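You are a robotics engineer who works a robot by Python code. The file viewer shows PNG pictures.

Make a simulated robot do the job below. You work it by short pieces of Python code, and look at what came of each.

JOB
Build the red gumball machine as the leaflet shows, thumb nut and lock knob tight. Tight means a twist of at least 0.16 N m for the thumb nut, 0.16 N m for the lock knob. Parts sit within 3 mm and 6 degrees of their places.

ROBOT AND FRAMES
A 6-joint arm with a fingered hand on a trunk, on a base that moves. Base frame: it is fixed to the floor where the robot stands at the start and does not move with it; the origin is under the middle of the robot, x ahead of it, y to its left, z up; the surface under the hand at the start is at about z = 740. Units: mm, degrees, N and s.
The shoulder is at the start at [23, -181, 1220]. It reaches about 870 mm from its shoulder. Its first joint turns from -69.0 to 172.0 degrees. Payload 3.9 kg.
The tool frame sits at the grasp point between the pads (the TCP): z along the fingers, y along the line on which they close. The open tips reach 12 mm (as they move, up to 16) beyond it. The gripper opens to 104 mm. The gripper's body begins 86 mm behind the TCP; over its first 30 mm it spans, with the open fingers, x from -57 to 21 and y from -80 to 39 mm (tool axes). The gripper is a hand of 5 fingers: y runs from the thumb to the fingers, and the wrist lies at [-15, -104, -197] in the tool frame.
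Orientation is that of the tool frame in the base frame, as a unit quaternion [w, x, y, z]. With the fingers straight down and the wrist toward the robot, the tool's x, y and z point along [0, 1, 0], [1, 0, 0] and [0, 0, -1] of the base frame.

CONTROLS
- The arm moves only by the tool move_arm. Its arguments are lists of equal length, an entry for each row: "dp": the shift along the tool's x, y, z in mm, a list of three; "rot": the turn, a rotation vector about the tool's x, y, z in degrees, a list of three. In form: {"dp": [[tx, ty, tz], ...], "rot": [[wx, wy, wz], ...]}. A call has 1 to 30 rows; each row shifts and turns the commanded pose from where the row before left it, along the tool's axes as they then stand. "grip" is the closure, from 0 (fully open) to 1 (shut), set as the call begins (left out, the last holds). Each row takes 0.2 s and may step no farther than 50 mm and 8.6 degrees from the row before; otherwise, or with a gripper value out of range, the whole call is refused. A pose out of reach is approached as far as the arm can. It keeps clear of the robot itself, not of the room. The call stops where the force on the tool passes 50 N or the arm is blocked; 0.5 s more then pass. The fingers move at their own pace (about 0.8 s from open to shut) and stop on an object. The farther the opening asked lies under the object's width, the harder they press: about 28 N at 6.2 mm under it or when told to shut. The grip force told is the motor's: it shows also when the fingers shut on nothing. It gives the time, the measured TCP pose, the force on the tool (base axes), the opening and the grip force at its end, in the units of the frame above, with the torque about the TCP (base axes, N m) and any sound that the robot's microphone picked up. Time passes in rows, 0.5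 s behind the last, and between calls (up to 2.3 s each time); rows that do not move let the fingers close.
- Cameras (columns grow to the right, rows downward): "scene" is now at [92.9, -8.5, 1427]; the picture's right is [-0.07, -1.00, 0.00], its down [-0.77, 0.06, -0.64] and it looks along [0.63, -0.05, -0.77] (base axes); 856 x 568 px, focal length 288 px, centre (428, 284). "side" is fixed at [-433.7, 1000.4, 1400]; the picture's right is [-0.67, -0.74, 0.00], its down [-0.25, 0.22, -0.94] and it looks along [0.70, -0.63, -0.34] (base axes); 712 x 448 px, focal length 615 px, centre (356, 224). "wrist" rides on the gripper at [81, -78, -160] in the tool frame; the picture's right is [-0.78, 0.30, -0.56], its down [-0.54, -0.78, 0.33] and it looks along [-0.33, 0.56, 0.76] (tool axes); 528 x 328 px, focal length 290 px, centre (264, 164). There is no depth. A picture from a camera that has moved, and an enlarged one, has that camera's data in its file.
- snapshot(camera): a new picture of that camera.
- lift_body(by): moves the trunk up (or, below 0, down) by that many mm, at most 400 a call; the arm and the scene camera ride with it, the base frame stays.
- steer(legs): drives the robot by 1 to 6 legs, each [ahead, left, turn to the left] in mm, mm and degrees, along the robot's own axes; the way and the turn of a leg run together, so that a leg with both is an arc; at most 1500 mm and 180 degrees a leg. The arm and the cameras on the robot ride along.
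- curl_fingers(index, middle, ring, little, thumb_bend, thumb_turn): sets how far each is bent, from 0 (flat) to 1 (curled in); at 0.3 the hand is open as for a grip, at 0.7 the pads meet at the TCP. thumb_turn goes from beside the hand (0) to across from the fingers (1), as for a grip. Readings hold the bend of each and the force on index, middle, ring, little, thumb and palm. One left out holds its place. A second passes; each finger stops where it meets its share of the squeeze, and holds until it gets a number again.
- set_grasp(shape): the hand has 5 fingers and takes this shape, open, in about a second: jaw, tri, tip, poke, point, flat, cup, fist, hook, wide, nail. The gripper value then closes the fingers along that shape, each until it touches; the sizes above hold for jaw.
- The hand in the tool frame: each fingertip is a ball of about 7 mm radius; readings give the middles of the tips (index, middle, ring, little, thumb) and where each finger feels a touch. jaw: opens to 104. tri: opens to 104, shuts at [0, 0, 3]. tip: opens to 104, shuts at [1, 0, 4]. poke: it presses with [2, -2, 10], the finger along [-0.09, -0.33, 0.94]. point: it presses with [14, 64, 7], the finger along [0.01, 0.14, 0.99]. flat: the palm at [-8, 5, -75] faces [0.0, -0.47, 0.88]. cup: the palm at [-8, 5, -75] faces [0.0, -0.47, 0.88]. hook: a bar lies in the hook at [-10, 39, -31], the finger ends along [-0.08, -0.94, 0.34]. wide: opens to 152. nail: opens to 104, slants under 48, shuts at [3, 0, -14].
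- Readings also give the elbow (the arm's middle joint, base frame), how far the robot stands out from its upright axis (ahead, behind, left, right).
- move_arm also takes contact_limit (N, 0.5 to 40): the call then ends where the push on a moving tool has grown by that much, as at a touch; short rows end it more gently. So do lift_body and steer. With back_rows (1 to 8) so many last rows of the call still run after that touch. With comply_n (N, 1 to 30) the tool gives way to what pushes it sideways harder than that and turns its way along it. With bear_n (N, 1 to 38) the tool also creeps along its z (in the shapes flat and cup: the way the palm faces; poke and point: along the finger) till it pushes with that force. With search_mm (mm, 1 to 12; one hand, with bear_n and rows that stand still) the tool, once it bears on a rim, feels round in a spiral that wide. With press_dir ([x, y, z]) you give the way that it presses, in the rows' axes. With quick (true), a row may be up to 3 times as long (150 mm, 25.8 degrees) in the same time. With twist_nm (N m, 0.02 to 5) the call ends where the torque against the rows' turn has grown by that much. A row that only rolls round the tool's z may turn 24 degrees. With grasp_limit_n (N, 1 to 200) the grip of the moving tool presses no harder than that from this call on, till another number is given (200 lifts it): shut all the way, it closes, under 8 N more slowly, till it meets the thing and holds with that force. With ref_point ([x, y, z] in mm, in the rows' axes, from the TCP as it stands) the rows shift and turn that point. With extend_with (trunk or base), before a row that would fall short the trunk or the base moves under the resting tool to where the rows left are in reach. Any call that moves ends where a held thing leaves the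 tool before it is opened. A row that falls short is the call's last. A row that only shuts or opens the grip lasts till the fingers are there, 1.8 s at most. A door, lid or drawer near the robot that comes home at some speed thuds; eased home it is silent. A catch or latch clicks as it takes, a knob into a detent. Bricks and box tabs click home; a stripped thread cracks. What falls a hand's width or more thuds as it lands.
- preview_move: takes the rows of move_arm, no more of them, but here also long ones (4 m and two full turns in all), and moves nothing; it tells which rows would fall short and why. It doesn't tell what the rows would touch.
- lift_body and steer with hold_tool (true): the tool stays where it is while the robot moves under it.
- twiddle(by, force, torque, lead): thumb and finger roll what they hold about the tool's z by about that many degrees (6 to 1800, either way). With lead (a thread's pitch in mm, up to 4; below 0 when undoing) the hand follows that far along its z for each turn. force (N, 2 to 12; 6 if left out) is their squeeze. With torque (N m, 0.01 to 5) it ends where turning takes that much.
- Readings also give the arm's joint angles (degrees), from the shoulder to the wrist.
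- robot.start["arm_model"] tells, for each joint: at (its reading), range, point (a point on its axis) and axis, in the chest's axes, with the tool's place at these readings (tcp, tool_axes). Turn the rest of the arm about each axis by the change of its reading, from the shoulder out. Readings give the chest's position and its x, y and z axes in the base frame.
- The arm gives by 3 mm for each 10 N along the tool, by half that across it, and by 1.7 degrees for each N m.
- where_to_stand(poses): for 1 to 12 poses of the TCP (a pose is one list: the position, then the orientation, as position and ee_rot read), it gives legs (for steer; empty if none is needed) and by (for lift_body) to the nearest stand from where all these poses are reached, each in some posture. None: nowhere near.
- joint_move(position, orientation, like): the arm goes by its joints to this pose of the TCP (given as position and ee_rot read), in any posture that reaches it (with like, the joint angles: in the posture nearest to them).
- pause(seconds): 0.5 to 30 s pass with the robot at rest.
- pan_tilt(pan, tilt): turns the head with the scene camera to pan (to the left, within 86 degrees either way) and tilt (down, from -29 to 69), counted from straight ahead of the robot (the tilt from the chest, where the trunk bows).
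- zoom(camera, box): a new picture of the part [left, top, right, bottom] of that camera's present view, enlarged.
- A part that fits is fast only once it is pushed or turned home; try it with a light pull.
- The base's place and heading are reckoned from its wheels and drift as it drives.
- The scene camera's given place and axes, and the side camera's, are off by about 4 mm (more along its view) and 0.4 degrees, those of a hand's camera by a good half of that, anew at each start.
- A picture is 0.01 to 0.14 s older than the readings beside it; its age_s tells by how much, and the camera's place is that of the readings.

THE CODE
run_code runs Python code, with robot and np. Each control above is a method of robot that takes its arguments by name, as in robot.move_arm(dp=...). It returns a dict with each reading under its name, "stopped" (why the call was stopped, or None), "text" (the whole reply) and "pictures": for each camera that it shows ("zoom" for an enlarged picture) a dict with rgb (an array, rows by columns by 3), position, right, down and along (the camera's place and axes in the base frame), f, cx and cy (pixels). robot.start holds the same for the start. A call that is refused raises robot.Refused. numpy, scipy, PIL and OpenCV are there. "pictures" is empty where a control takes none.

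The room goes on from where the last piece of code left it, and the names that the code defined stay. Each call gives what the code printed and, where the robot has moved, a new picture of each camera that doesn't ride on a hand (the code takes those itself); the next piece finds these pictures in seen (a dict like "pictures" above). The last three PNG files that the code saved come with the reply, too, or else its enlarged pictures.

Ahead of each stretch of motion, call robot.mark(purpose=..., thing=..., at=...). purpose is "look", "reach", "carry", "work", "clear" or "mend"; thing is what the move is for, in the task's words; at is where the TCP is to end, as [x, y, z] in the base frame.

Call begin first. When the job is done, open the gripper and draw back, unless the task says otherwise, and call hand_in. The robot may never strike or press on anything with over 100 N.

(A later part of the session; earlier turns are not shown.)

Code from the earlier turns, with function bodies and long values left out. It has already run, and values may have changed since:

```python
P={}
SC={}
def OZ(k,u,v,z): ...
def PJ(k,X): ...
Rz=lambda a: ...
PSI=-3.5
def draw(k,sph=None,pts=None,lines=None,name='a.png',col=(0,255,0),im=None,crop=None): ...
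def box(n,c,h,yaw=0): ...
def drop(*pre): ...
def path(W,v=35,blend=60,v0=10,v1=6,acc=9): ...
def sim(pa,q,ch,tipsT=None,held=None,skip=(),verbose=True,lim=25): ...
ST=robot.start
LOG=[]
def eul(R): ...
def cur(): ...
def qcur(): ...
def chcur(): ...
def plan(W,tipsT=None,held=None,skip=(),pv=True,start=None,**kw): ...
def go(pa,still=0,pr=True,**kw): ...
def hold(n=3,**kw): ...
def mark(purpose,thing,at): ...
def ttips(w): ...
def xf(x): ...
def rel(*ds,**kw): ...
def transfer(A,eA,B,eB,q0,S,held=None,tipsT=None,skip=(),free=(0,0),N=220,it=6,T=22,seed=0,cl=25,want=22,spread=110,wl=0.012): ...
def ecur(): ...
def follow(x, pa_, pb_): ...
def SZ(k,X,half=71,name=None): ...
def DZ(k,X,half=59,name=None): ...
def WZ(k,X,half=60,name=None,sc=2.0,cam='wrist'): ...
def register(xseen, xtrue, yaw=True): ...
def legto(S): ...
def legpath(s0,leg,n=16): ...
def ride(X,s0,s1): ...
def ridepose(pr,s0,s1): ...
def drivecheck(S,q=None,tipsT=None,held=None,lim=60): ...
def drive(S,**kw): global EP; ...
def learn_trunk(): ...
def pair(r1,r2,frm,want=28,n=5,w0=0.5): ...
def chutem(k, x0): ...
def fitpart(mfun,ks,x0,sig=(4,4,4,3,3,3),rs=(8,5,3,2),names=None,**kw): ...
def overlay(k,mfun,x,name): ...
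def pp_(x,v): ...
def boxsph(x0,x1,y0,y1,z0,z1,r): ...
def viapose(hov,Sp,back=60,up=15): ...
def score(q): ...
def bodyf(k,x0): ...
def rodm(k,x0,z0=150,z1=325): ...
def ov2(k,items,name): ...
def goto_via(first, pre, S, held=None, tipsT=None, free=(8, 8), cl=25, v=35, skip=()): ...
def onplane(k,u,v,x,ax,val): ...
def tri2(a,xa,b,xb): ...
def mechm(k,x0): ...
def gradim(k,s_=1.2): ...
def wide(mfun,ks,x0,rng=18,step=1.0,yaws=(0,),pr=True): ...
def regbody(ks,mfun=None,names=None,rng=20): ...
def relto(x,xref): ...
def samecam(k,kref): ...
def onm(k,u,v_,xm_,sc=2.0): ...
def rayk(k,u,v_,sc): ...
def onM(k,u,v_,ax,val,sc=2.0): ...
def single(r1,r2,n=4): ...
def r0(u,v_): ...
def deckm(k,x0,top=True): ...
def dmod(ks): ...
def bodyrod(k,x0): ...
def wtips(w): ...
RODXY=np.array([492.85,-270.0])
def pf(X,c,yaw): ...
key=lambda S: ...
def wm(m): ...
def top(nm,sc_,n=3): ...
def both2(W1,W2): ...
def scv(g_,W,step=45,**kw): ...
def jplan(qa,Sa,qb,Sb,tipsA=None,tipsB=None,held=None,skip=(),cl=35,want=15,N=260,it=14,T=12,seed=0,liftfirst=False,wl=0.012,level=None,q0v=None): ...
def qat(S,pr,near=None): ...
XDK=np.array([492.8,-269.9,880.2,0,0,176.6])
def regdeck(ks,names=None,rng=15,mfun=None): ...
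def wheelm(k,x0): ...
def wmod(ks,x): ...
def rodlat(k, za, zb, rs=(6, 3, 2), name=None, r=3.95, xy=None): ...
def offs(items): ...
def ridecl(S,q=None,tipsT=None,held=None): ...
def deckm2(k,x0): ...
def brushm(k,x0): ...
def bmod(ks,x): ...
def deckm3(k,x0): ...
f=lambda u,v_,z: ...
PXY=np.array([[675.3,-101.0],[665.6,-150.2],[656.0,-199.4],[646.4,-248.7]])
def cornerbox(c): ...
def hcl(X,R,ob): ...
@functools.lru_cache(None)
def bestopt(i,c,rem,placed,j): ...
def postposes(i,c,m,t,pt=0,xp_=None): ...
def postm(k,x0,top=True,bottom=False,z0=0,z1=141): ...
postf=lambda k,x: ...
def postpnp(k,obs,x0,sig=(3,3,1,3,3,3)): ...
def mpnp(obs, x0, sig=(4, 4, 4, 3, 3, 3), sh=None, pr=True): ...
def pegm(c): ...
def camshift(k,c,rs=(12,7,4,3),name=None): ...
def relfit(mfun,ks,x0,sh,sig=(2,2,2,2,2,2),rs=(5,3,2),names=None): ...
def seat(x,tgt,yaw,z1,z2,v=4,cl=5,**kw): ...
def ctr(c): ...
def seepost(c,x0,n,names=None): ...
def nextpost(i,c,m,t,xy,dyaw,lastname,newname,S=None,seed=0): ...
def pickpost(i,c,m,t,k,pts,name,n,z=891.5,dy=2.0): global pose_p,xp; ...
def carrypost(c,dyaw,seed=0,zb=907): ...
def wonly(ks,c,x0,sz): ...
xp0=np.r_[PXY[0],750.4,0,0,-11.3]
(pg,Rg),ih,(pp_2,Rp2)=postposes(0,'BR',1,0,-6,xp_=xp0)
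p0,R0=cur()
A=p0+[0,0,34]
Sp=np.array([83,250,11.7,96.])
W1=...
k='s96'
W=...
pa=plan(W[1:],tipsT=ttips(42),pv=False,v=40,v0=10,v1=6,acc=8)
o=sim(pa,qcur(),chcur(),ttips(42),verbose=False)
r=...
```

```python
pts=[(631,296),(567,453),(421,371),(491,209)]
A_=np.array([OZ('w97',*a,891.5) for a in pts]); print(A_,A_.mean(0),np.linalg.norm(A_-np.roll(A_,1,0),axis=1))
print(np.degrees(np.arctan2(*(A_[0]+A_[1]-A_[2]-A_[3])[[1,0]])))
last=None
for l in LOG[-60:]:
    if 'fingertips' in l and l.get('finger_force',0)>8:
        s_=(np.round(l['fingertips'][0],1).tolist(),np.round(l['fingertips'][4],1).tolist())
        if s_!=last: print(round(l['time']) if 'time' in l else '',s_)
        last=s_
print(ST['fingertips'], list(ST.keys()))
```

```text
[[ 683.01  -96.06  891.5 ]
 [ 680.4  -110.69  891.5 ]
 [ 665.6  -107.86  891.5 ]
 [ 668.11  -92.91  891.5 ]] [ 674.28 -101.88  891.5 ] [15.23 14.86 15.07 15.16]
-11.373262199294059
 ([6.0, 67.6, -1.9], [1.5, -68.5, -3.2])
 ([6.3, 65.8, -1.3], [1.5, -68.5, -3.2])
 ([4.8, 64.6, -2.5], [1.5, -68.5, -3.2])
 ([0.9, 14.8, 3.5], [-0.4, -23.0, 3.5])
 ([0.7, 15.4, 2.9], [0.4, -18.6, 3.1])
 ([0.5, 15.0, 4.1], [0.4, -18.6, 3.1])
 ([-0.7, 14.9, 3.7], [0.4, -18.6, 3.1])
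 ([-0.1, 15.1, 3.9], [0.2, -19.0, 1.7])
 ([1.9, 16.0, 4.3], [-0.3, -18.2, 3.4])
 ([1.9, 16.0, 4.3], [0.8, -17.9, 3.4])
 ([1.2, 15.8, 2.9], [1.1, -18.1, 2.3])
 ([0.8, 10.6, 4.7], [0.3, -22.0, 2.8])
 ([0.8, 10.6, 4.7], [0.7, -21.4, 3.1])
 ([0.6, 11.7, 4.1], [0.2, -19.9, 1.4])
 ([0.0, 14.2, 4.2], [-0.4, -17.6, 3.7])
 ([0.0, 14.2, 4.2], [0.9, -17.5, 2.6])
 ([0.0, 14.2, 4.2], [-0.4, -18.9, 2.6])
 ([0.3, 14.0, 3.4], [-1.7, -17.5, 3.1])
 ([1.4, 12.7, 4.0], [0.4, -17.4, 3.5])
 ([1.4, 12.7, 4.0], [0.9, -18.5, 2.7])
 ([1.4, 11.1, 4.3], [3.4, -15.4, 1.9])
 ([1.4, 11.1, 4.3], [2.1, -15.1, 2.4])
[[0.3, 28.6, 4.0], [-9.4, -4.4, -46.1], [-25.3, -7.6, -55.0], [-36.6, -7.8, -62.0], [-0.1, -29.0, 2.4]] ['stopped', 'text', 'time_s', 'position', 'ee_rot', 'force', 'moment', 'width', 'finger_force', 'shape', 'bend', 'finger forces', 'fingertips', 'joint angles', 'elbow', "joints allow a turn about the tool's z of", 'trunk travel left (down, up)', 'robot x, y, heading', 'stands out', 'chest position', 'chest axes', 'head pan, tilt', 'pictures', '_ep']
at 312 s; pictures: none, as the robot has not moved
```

```python
xp=np.r_[A_.mean(0)[:2],750.5,0,0,-11.3]; (pg,Rg),ih,_=postposes(0,'BR',1,0,-6,xp_=xp); pg=pg+1.8*Rg[:,1]
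mark('reach','last post',pg)
r=go(path([cur(),(pg+[0,0,25],Rg,10),(pg,Rg)],v=14,v0=7,v1=4))
if not r['stopped']:
    hold(3,grip=1,grasp_limit_n=16)
    if ST['finger_force']<12: hold(2)
    print(ST['fingertips'][0],ST['fingertips'][4]); pose_p=cur()
    mark('carry','last post',ctr('BR')+[0,0,127])
    r=go(rel((0,0,27),v=7,v0=3,v1=6),contact_limit=8)
    x0=follow(xp,pose_p,cur()); WZ('w98',x0[:3]+[0,0,75],half=125)
    xp=fitpart(postf,['w98'],x0,(1.5,1.5,.5,1,1,2),rs=(8,5,3,2),names={'w98':'o1.png'}); pose_p=cur(); drop('post0'); print(x0)
    SZ('s98',x0[:3]+[0,0,60],half=34); ov2('s98',[(postf,xp)],'b.png')
```

```text
t 313.5 p [ 674.5 -103.1  875.9] ytp [78.6 -0.  -5.9] F [0.4, -0.1, -0.5] M [0.01, 0.0, -0.03] w 43.1 ff [0.0, 0.0, 0.0, 0.1, 0.1, 0.0]  
t 315.7 p [ 674.  -103.3  876. ] ytp [78.6 -0.  -5.9] F [0.3, 0.0, 0.0] M [0.06, 0.01, -0.02] w 14.8 ff [16.0, 0.0, 0.1, 0.1, 16.9, 0.0]  {'mean force': [-0.33, -0.02, 0.12]}
[5.8, 12.9, 4.3] [-0.5, -18.8, 2.3]
t 317.2 p [ 674.5 -103.7  904.1] ytp [78.6 -0.  -6. ] F [0.4, -0.3, -1.1] M [0.03, -0.01, -0.02] w 10.3 ff [13.9, 0.0, 0.0, 0.0, 59.2, 0.0]  
fit [ 673.04 -108.79  778.36   -3.03   -0.04  -11.35] sd [0.39 0.41 0.66 0.23 0.17 1.48] n 24 inl 0.58
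[ 674.76 -102.53  778.6    -0.11    0.01  -11.3 ]
at 317 s; pictures: scene, side, o1.png, b.png
```

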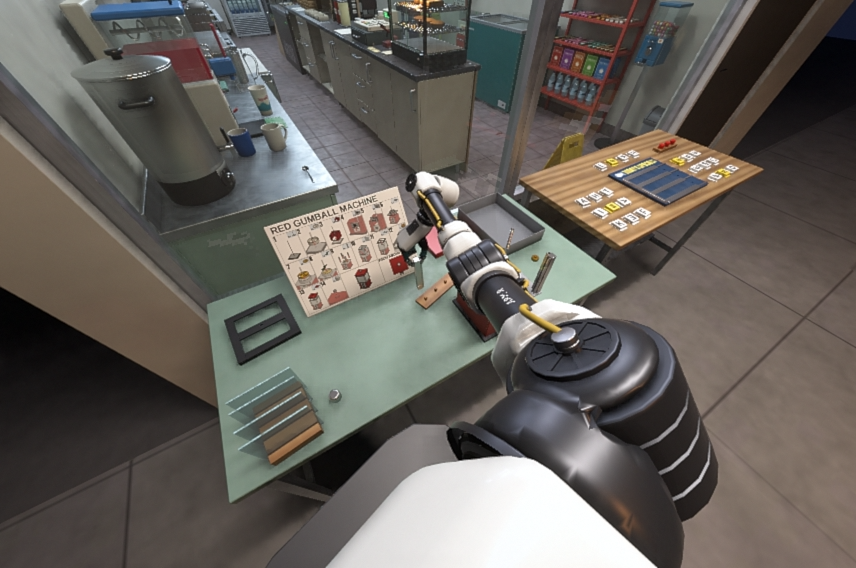

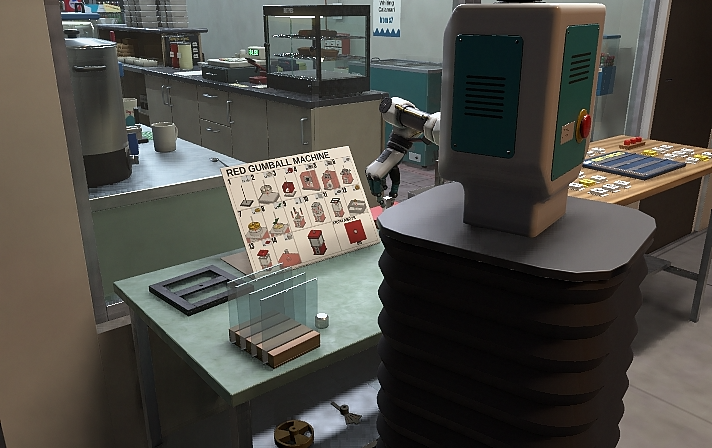

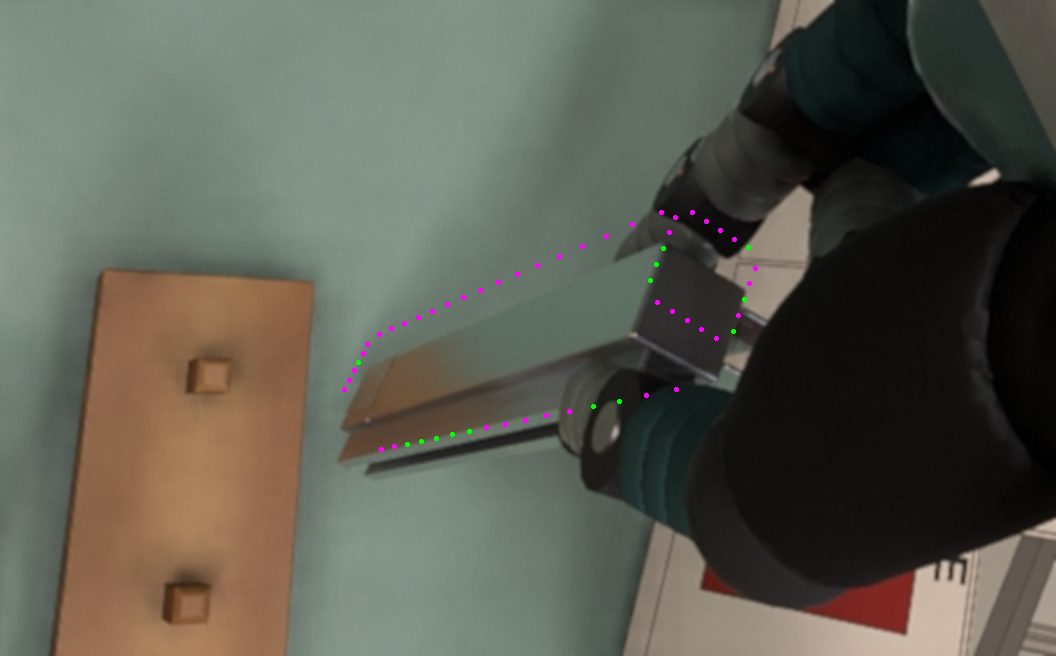

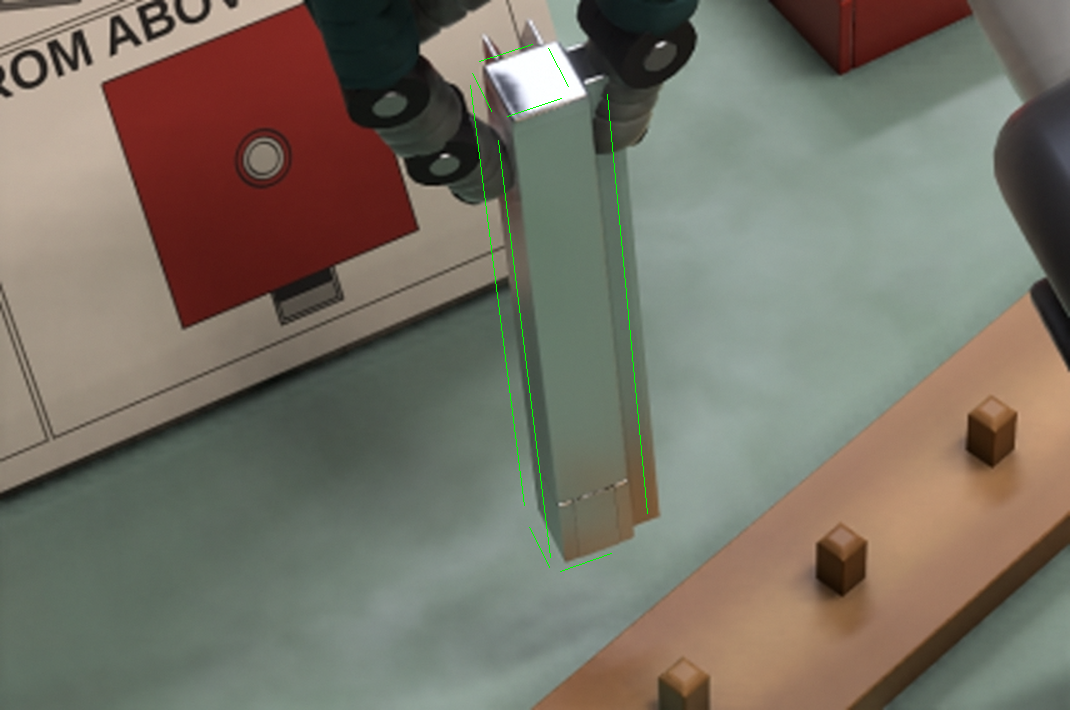

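```python
print(ST['text'])
SZ('s99',[640,-165,750],half=45,name='a.png')
WZ('w99',cur()[0]+[0,0,-3],half=45,name='b.png')
SZ('s99b',cur()[0]+[0,0,-3],half=14,name='c.png')
```

```text
time_s: 317.2
position: [678.5, -98.4, 904.1]
ee_rot: [-0.005, 0.099, 0.994, -0.052]
force: [0.4, -0.3, -1.1]
moment: [0.03, -0.01, -0.02]
width: 10.3
finger_force: 15.9
shape: tip
bend: [0.67, 1.0, 1.0, 1.0, 0.63, 1.0]
finger forces: [13.9, 0.0, 0.0, 0.0, 59.2, 0.0]
fingertips: [[1.5, 10.0, 3.6], [-8.9, -1.5, -58.8], [-25.1, -3.7, -65.5], [-37.1, -5.1, -70.5], [0.3, -15.5, 3.0]]
touch: [[0.4, 6.0, 3.0], -, -, -, [-0.2, -14.2, 0.8]]
joint angles: [45.3, 33.2, 0.0, 45.1, 53.8, -93.9, -87.3]
elbow: [385.6, -59.5, 1146.3]
joints allow a turn about the tool's z of: [200.0, 0.0]
trunk travel left (down, up): [-421.0, 36.0]
robot x, y, heading: [89.2, 249.8, 11.7]
stands out: [576.0, 311.0, 284.0, 598.0]
chest position: [63.0, 242.1, 1320.9]
chest axes: [[0.9792, 0.2029, -0.005], [-0.2028, 0.9792, 0.0019], [0.0053, -0.0008, 1.0]]
head pan, tilt: [-44.9, 50.0]
at 317 s; pictures: a.png, b.png, c.png
```

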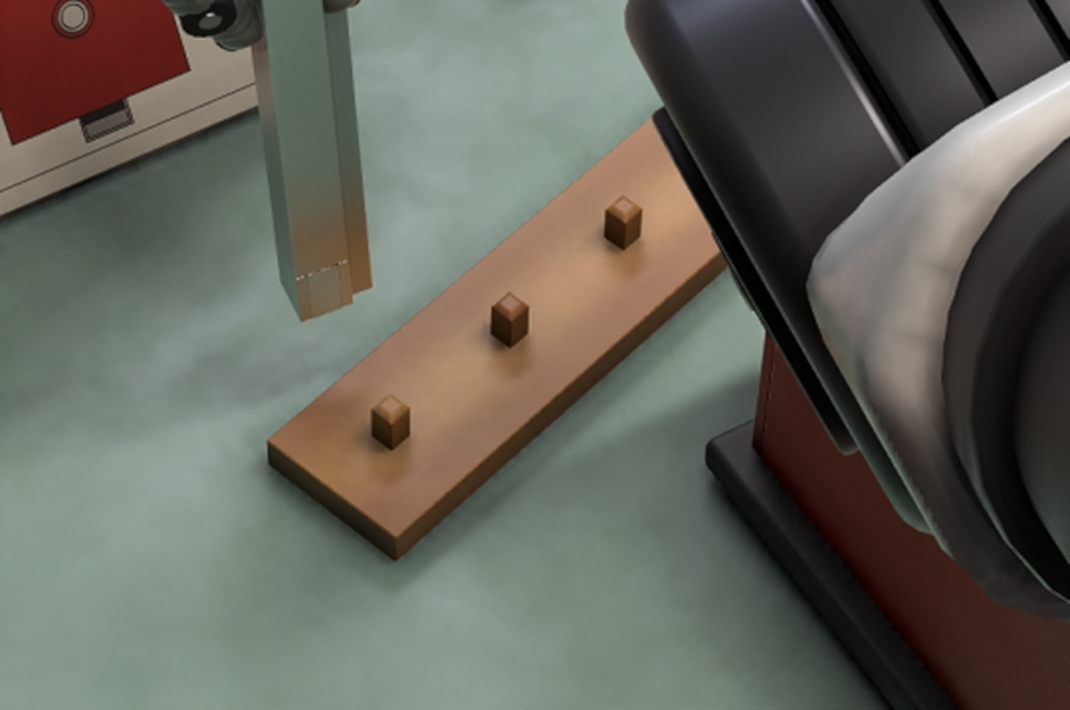

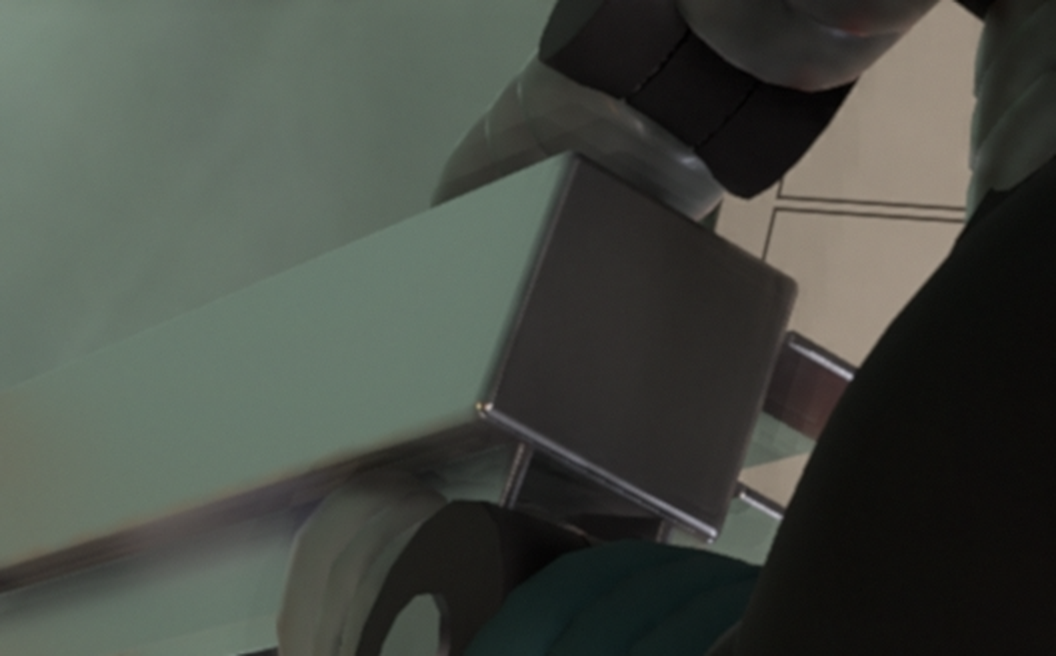

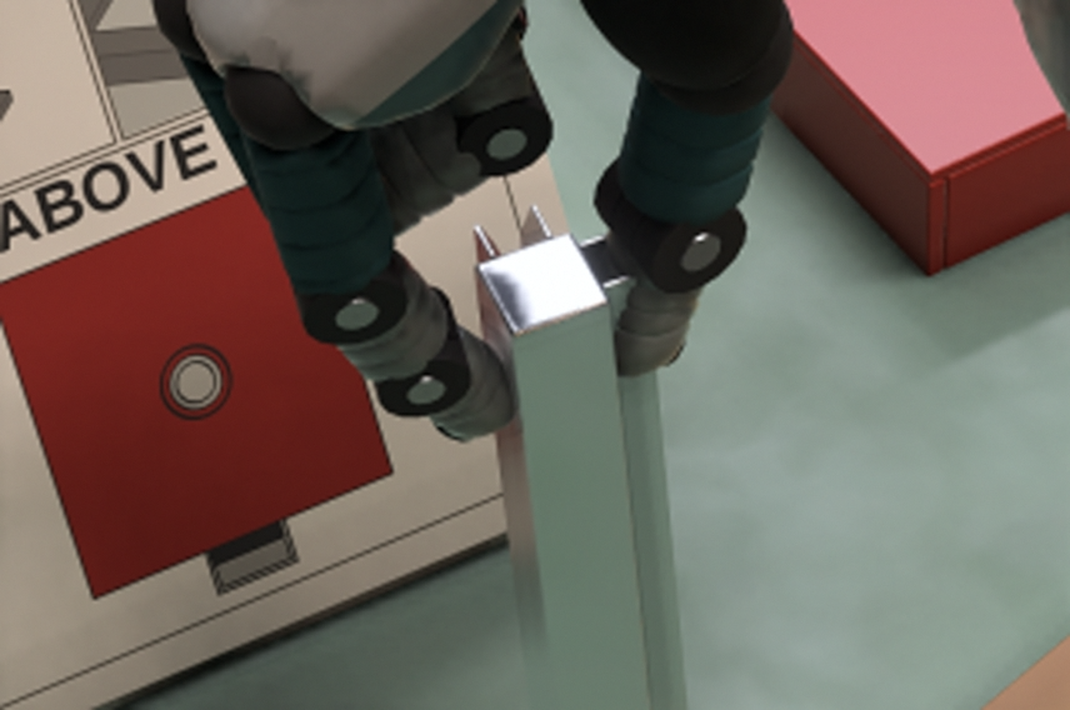

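```python
for l in LOG[-32:]:
    if 'fingertips' in l: print(l['time_s'],l['width'],l['finger forces'],l['fingertips'][0],l['fingertips'][4],l['force'],l['stopped'])
pg_=np.array([OZ('s99',u,v_,750) for u,v_ in [(391,437),(510,335),(623,238)]]); print(pg_)
c_=np.array([OZ('s99',u,v_,750) for u,v_ in [(267,443),(397,539)]]); print(c_)
d_=pg_[0]-pg_[2]; print('yaw',np.degrees(np.arctan2(d_[1],d_[0]))-90,'centre',pg_[0]-0.75*d_,'was',PXY.mean(0))
```

```text
245.8 43.5 [0.0, 0.1, 0.0, 0.0, 0.0, 0.0] [-0.2, 28.1, 4.1] [0.2, -28.6, 3.7] [0.5, 0.8, 0.4] None
247.2 43.5 [0.0, 0.0, 0.0, 0.1, 0.0, 0.0] [-0.2, 28.1, 4.1] [0.2, -28.6, 3.7] [0.1, 0.2, 0.2] None
249.8 43.5 [0.0, 0.0, 0.0, 0.1, 0.0, 0.0] [-0.2, 28.1, 4.1] [0.2, -28.6, 3.7] [-0.5, 0.2, -0.8] None
251.1 43.5 [0.0, 0.0, 0.0, 0.0, 0.0, 0.0] [-0.2, 28.1, 4.1] [0.2, -28.6, 3.7] [0.0, 0.8, -0.1] None
253.2 16.7 [16.3, 0.0, 0.0, 0.0, 14.6, 0.0] [0.8, 10.6, 4.7] [0.3, -22.0, 2.8] [0.4, 0.1, -0.8] None
254.9 16.1 [15.9, 0.1, 0.0, 0.0, 14.4, 0.0] [0.8, 10.6, 4.7] [0.3, -22.0, 2.8] [-0.1, 0.6, -1.2] None
259.3 16.2 [16.1, 0.0, 0.0, 0.1, 14.4, 0.0] [0.8, 10.6, 4.7] [0.7, -21.4, 3.1] [0.4, 0.2, -1.2] None
261.0 16.3 [16.0, 0.1, 0.0, 0.1, 14.3, 0.0] [0.8, 10.6, 4.7] [0.7, -21.4, 3.1] [0.4, -0.6, -0.6] stopped in row 6: the force on the tool changed by as much as was asked; the commanded pose now lies on the row's line, as far along as the tool got
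262.8 16.5 [17.5, 0.0, 0.0, 0.1, 15.9, 0.1] [0.6, 11.7, 4.1] [0.2, -19.9, 1.4] [-0.9, -1.3, 3.4] None
265.6 41.8 [0.0, 0.0, 0.1, 0.0, 0.0, 0.1] [0.5, 28.5, 4.0] [0.3, -28.8, 2.9] [-0.1, 0.3, 0.2] None
270.1 41.8 [0.0, 0.1, 0.0, 0.0, 0.0, 0.0] [0.5, 28.5, 4.0] [0.3, -28.8, 2.9] [0.6, 0.7, 0.9] None
271.3 41.8 [0.0, 0.1, 0.0, 0.1, 0.0, 0.0] [0.5, 28.5, 4.0] [0.3, -28.8, 2.9] [-0.1, 0.1, 0.0] None
273.5 16.3 [16.9, 0.0, 0.0, 0.1, 15.2, 0.0] [0.0, 14.2, 4.2] [-0.4, -17.6, 3.7] [0.7, -0.1, -0.1] None
275.0 16.3 [16.7, 0.0, 0.1, 0.1, 15.1, 0.1] [0.0, 14.2, 4.2] [0.9, -17.5, 2.6] [0.4, 0.5, -1.4] None
278.4 16.3 [17.2, 0.0, 0.0, 0.0, 15.1, 0.1] [0.0, 14.2, 4.2] [-0.4, -18.9, 2.6] [1.0, -0.1, -1.1] None
280.5 16.3 [17.4, 0.0, 0.0, 0.0, 15.1, 0.0] [0.3, 14.0, 3.4] [-1.7, -17.5, 3.1] [0.6, -0.3, 1.1] None
282.0 42.2 [0.1, 0.1, 0.0, 0.0, 0.0, 0.0] [0.9, 28.0, 3.9] [0.5, -29.5, 3.0] [0.2, 0.2, 0.0] None
285.4 42.2 [0.1, 0.0, 0.0, 0.1, 0.1, 0.0] [0.9, 28.0, 3.9] [0.5, -29.5, 3.0] [0.5, -0.2, 0.3] None
286.9 42.2 [0.1, 0.0, 0.0, 0.0, 0.1, 0.1] [0.9, 28.0, 3.9] [0.5, -29.5, 3.0] [-0.1, 1.2, 0.8] None
289.1 16.2 [17.1, 0.0, 0.0, 0.1, 15.7, 0.0] [1.4, 12.7, 4.0] [0.4, -17.4, 3.5] [0.8, 0.6, -0.5] None
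290.5 16.2 [16.9, 0.0, 0.1, 0.1, 15.4, 0.1] [1.4, 12.7, 4.0] [0.9, -18.5, 2.7] [-0.4, -0.6, -1.4] None
294.4 16.5 [17.0, 0.0, 0.0, 0.0, 15.1, 0.1] [1.4, 12.7, 4.0] [0.9, -18.5, 2.7] [0.4, 0.5, -1.0] None
296.4 13.9 [26.7, 0.0, 0.0, 0.0, 13.2, 0.1] [1.4, 11.1, 4.3] [3.4, -15.4, 1.9] [-1.3, -0.5, -1.9] stopped in row 8: the force on the tool changed by as much as was asked; the commanded pose now lies on the row's line, as far along as the tool got
298.1 13.9 [26.9, 0.1, 0.0, 0.0, 13.3, 0.0] [1.4, 11.1, 4.3] [3.4, -15.4, 1.9] [-0.3, 0.6, -1.4] None
300.8 13.6 [26.7, 0.1, 0.1, 0.0, 12.9, 0.1] [1.4, 11.1, 4.3] [2.1, -15.1, 2.4] [-0.3, -0.4, -0.6] stopped in row 9: the force on the tool changed by as much as was asked; the commanded pose now lies on the row's line, as far along as the tool got
303.2 43.2 [0.0, 0.0, 0.1, 0.0, 0.0, 0.1] [0.3, 28.6, 4.0] [-0.1, -29.0, 2.4] [0.5, -0.4, 0.0] None
308.5 43.1 [0.0, 0.0, 0.0, 0.0, 0.1, 0.0] [0.3, 28.6, 4.0] [-0.1, -29.0, 2.4] [0.8, -0.2, -1.1] None
309.9 43.1 [0.0, 0.0, 0.0, 0.0, 0.1, 0.0] [0.3, 28.6, 4.0] [-0.1, -29.0, 2.4] [0.8, -0.9, 0.1] None
312.3 43.1 [0.0, 0.0, 0.0, 0.1, 0.0, 0.0] [0.3, 28.6, 4.0] [-0.1, -29.0, 2.4] [0.5, 0.0, -0.3] None
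313.5 43.1 [0.0, 0.0, 0.0, 0.1, 0.1, 0.0] [0.3, 28.6, 4.0] [-0.1, -29.0, 2.4] [0.4, -0.1, -0.5] None
315.7 14.8 [16.0, 0.0, 0.1, 0.1, 16.9, 0.0] [5.8, 12.9, 4.3] [-0.5, -18.8, 2.3] [0.3, 0.0, 0.0] None
317.2 10.3 [13.9, 0.0, 0.0, 0.0, 59.2, 0.0] [1.5, 10.0, 3.6] [0.3, -15.5, 3.0] [0.4, -0.3, -1.1] None
[[ 638.03 -114.03  750.  ]
 [ 650.1  -162.97  750.  ]
 [ 662.18 -211.76  750.  ]]
[[655.49 -83.59 750.  ]
 [607.54 -96.25 750.  ]]
yaw 13.882388876727404 centre [ 656.14 -187.33  750.  ] was [ 660.58 -174.95]
at 317 s; pictures: none, as the robot has not moved
```

```python
h=7.7
obs=[('w98',(-h,h,141),(667,243)),('w98',(-h,-h,141),(632,335)),('w98',(h,-h,141),(718,379)),('w98',(h,h,141),(745,291)),('w98',(-h,-h,0),(342,428)),('w98',(-h,h,0),(362,368)),
 ('s98',(-h,h,141),(514,119)),('s98',(-h,-h,141),(584,96)),('s98',(h,-h,141),(556,42)),('s98',(h,h,141),(485,65)),('s98',(-h,h,0),(567,562)),('s98',(-h,-h,0),(633,538))]
x1=mpnp(obs,x0,(4,4,1.5,4,4,4))
xp=fitpart(postf,['w98','s98'],x1,(1.5,1.5,1,1,1,2),rs=(3,2),names={'w98':'o1.png'}); pose_p=cur()
box('prack',[656.1,-187.3,745],[25,100,5],13.9)
print([k for k in P.keys()][:12])
P['s_0']=dict(robot.start['pictures']['scene']); P['s_0']['_ep']=0; SC['s_0']=1
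L=[np.array([[*PXY[i],750],[*PXY[i],891]]) for i in range(4)]
SC['s_0']=6; im=draw('s_0',lines=L,name=None); u=PJ('s_0',[660,-175,800])[0]; im.crop((int(u[0]-400),int(u[1]-300),int(u[0]+400),int(u[1]+300))).save('a.png')
pa=carrypost('BR',-172)
```

```text
pnp [ 676.75 -114.75  774.23   -3.59   -0.85  -10.18] res [ 1. -1.  2. -1.  0.  2.  3. -2.  1. -1. 10. -0.  0.  3.  6. -1.  3. -1. -0.  2.  1.  2.  2.  1.]
fit [ 677.18 -114.23  774.22   -3.52   -0.96   -9.95] sd [0.09 0.06 0.12 0.04 0.05 0.28] n 111 inl 0.79
['s_pane', 's_deck', 's_post', 's_base', 's_body', 'd_pane', 'd_deck', 'd_base', 'w0_a', 'w0_b', 's_hand', 'd_hand']
[ 567.03 -355.09 1037.31] [-94.78   1.62  -2.73]
transfer: margin 13 clear 23 len 849 end [  12.   64.   83.   28. -102.   94.]
rows 28 err 0.0 dq 9 |q6| 70 self 147 marg [78. 56. 42. 99. 14. 78.] end [  12.   63.   82.   27. -101.   94.] {'arm': {}, 'hand': {}, 'held': {'prack': 20.5, 'body': 25.0, 'deck': 20.0, 'deckpeg3': 2.0, 'brushonfan': 23.2}}
[[ 674.  669.  666.  665.  664.  664.  662.  658.  652.  643.  630.  613.  591.  572.  567.]
 [-104. -119. -139. -156. -170. -183. -197. -212. -228. -247. -269. -294. -324. -348. -355.]
 [ 904.  918.  936.  955.  970.  983.  995. 1006. 1016. 1025. 1033. 1040. 1047. 1050. 1037.]]
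at 317 s; pictures: o1.png, a.png
```

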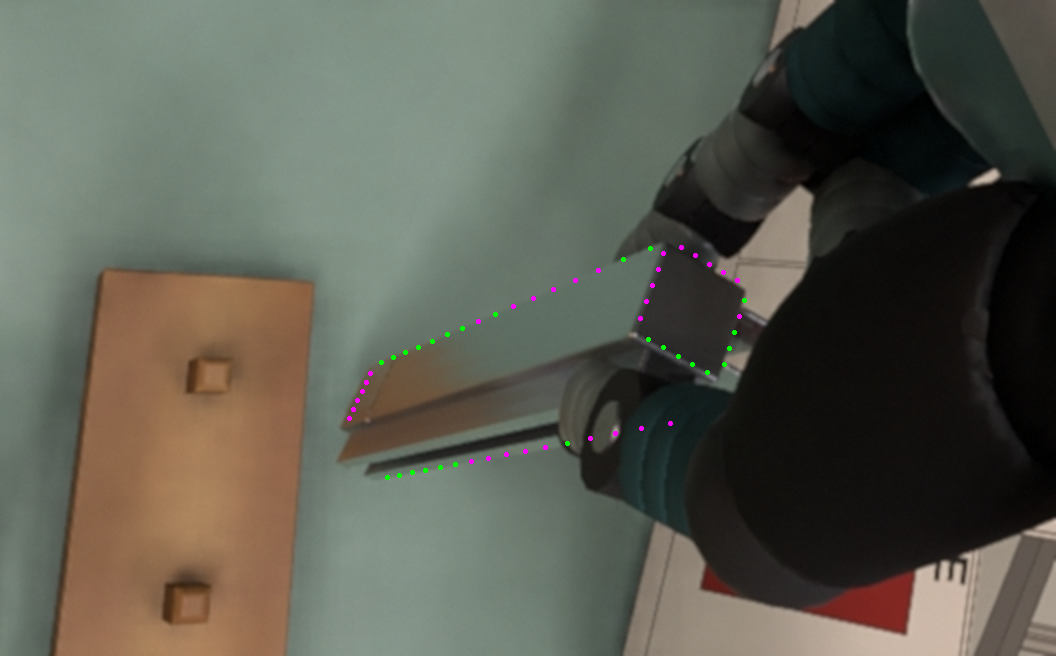

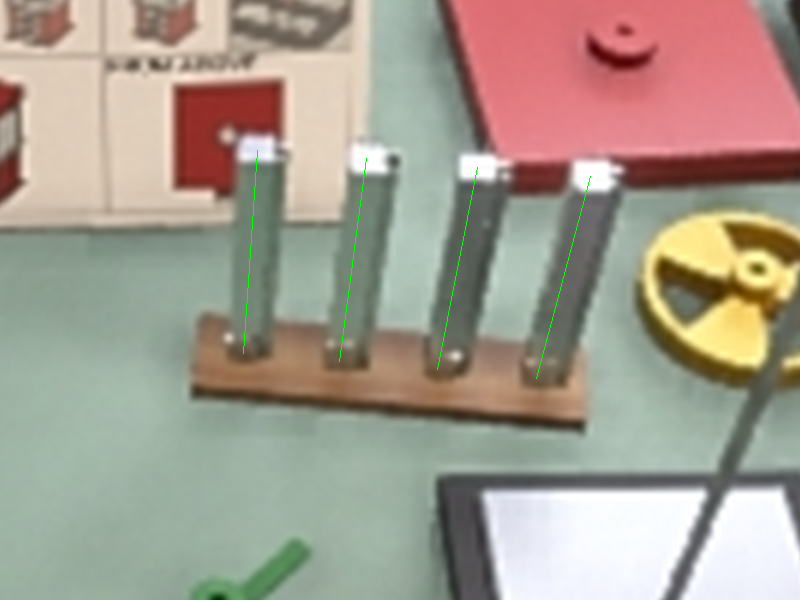

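```python
mark('carry','last post',pa[0][-1]-[0,0,27])
r=go(pa); x0=follow(xp,pose_p,cur()); print(x0)
xs=seepost('BR',x0,100,names={'w100a':'o1.png','w100b':'o2.png','s100':'o3.png'})
```

```text
t 323.2 p [ 566.7 -354.5 1036.4] ytp [-94.8   1.6  -2.9] F [-0.2, 0.2, -1.1] M [-0.01, -0.02, -0.03] w 9.8 ff [14.6, 0.0, 0.0, 0.0, 58.7, 0.0]  
[ 565.92 -351.55  906.1     0.21    0.    176.52]
{'w': array([-2.53, -0.11, -0.  ]), 's': array([-1.1 , -1.11, -0.  ])}
fit [ 563.86 -350.85  908.51    0.81    2.16  178.37] sd [0.06 0.06 0.21 0.04 0.04 0.29] n 103 inl 0.85
off peg [-2.47  1.6  28.31]
at 323 s; pictures: scene, side, o1.png, o2.png, o3.png
```

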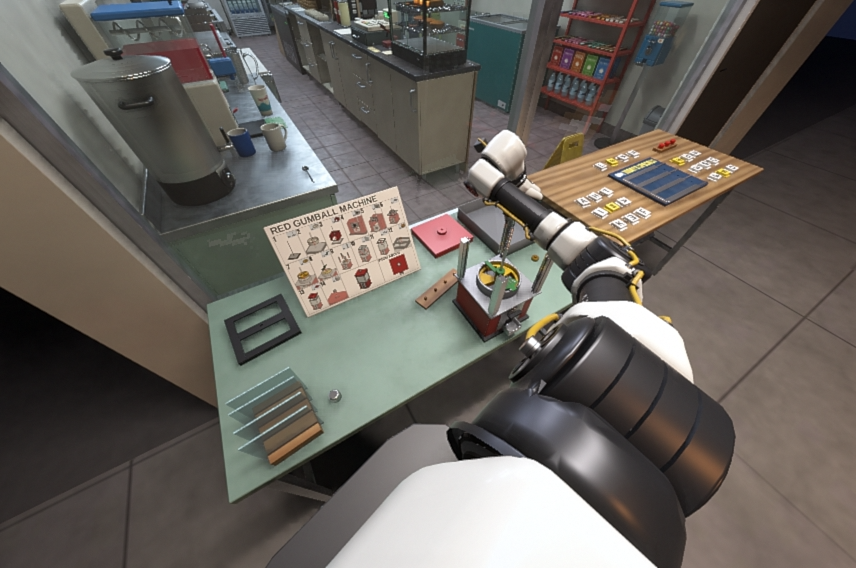

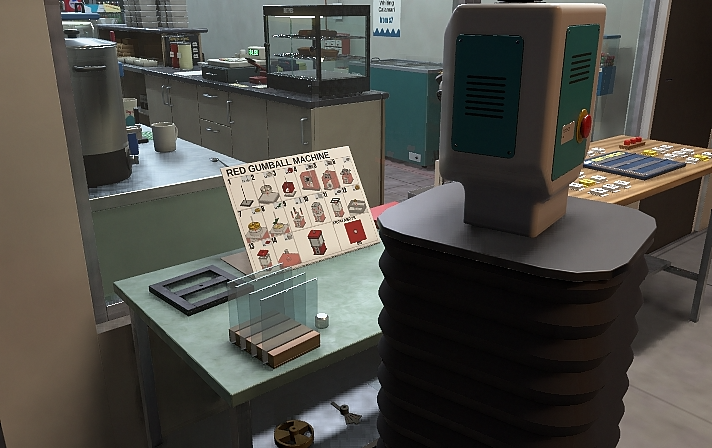

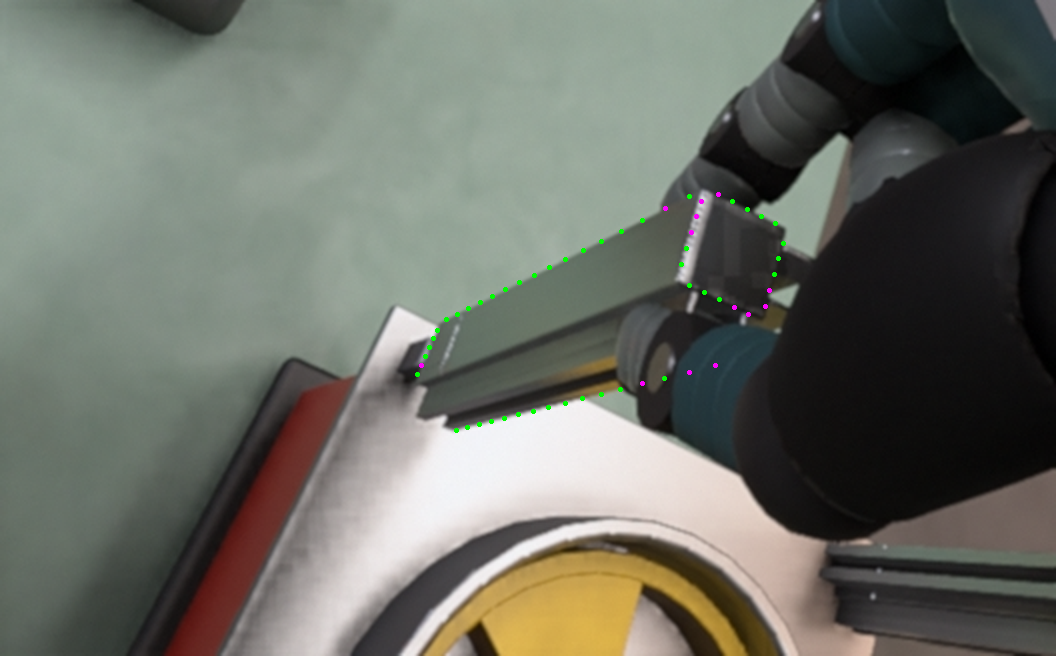

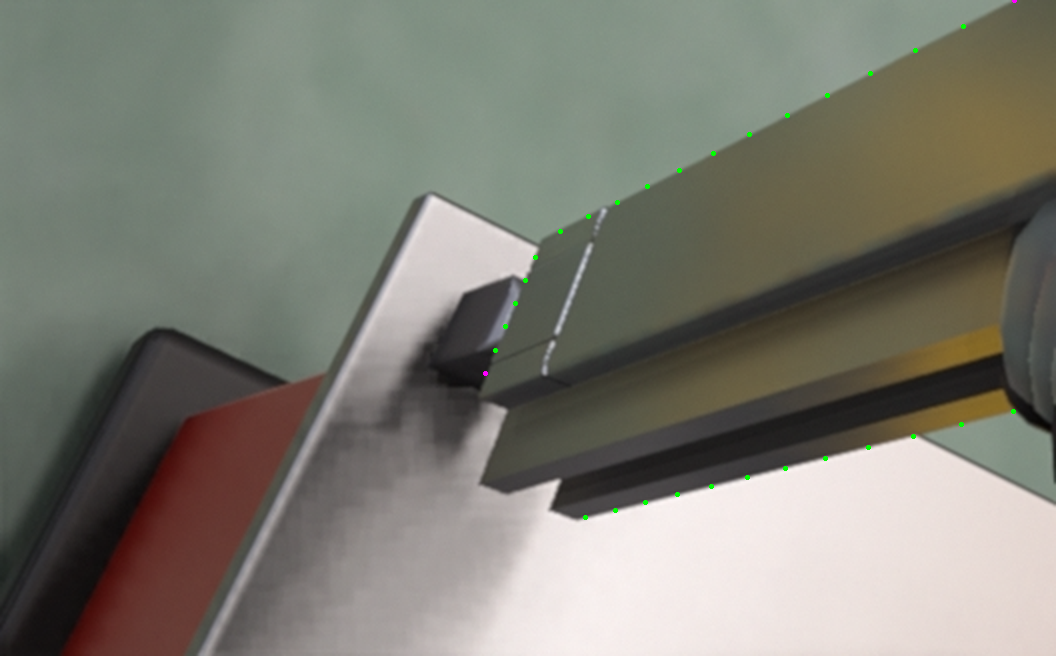

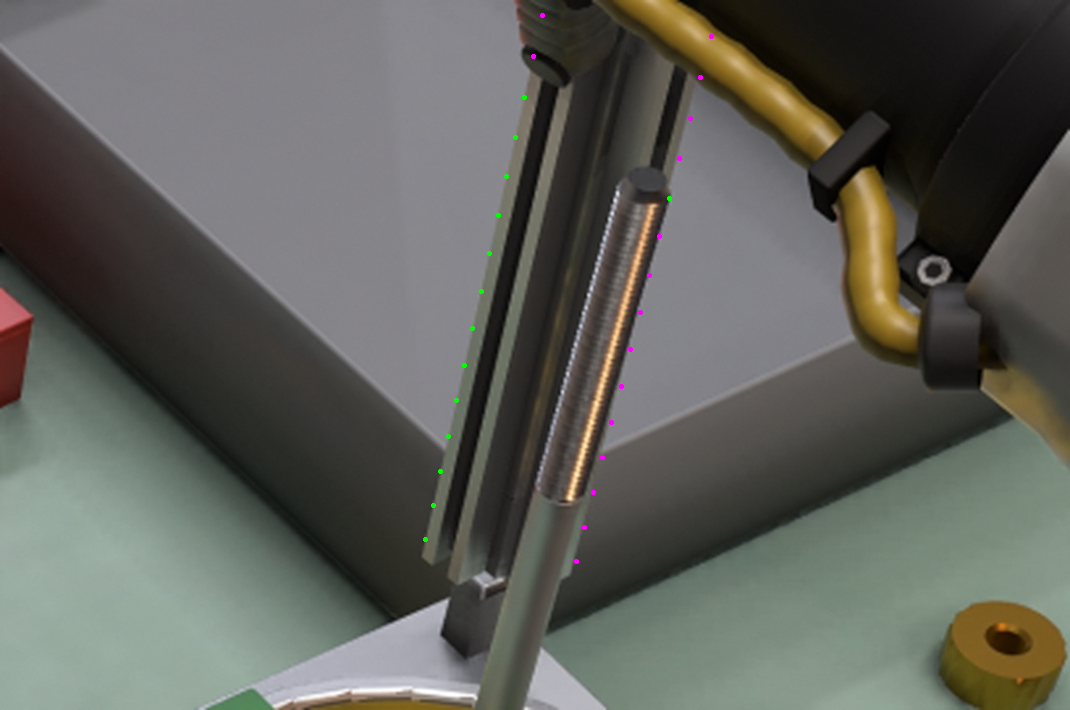

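```python
Rm=Rz(XDK[5]-180); c0=ctr('BR')
sh={'w':np.array([-2.53,-0.11,0]),'s':np.array([-1.1,-1.11,0])}
for k,X,u in [('w100b',(4,-4,0),(461,295)),('w100b',(4,4,0),(431,366)),('w100b',(4,-4,17),(516,276)),('w100b',(11.8,-11.8,0),(430,193)),('s100',(4,4,0),(442,635)),('s100',(-4,4,0),(467,657)),('s100',(4,4,17),(449,597))]:
    Xw=c0+Rm@np.array(X,float); print(k,X,(OZ(k,*u,Xw[2])-Xw).round(2))
t_,R_=xf(xs)
for k,X,u in [('w100b',(-h,h,0),(541,240)),('w100b',(-h,-h,0),(482,398)),('w100b',(-4.2,-15.3,0),(479,484)),('w100b',(4.2,-15.3,0),(577,520)),('s100',(-4.2,-15.3,0),(423,556)),('s100',(4.2,-15.3,0),(457,585))]:
    Xw=t_+R_@np.array(X,float); print(k,X,(OZ(k,*u,Xw[2])-Xw).round(2))
```

```text
w100b (4, -4, 0) [-2.5 -0.1  0. ]
w100b (4, 4, 0) [-2.9  -0.44  0.  ]
w100b (4, -4, 17) [-2.81 -0.3   0.  ]
w100b (11.8, -11.8, 0) [-2.67 -0.2   0.  ]
s100 (4, 4, 0) [-1.14 -1.56  0.  ]
s100 (-4, 4, 0) [-0.63 -1.95  0.  ]
s100 (4, 4, 17) [-5.1   4.45  0.  ]
w100b (-7.7, 7.7, 0) [-2.34 -0.02  0.  ]
w100b (-7.7, -7.7, 0) [-3.13  0.18  0.  ]
w100b (-4.2, -15.3, 0) [-2.58 -0.25  0.  ]
w100b (4.2, -15.3, 0) [-4.2  -0.58  0.  ]
s100 (-4.2, -15.3, 0) [ 0.68 -2.52  0.  ]
s100 (4.2, -15.3, 0) [-0.92 -2.47  0.  ]
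at 323 s; pictures: none, as the robot has not moved
```

```python
x=xs+[0.25,0,0.7,0,0,0]
x0=seat(x,ctr('BR'),PSI+180,902.5,878.5,v=4,cl=3.5)
xs=seepost('BR',x0,101,names={'w101a':'o1.png','w101b':'o2.png','s101':'o3.png'})
```

```text
shift [-2.7  0.1 -6.7]
t 325.3 p [ 563.5 -355.6 1025.5] ytp [-96.2   3.7  -2.3] F [-1.0, -0.6, -0.2] M [-0.02, 0.02, -0.01] w 10.3 ff [14.8, 0.0, 0.0, 0.0, 59.2, 0.1] STOP:stopped in row 8: the force on the tool changed by as much as was asked; the commanded pose now lies on the ro 
now [ 77.55 -79.24 898.25] [ -0.02   0.16 176.81]
{'w': array([-1.04, -0.45,  0.  ]), 's': array([-1.06, -0.96, -0.  ])}
fit [ 566.15 -353.24  897.31   -0.13   -0.59  184.28] sd [0.17 0.13 0.36 0.09 0.09 0.93] n 52 inl 0.46
off peg [-0.03 -0.64 17.11]
at 325 s; pictures: scene, side, o1.png, o2.png, o3.png
```

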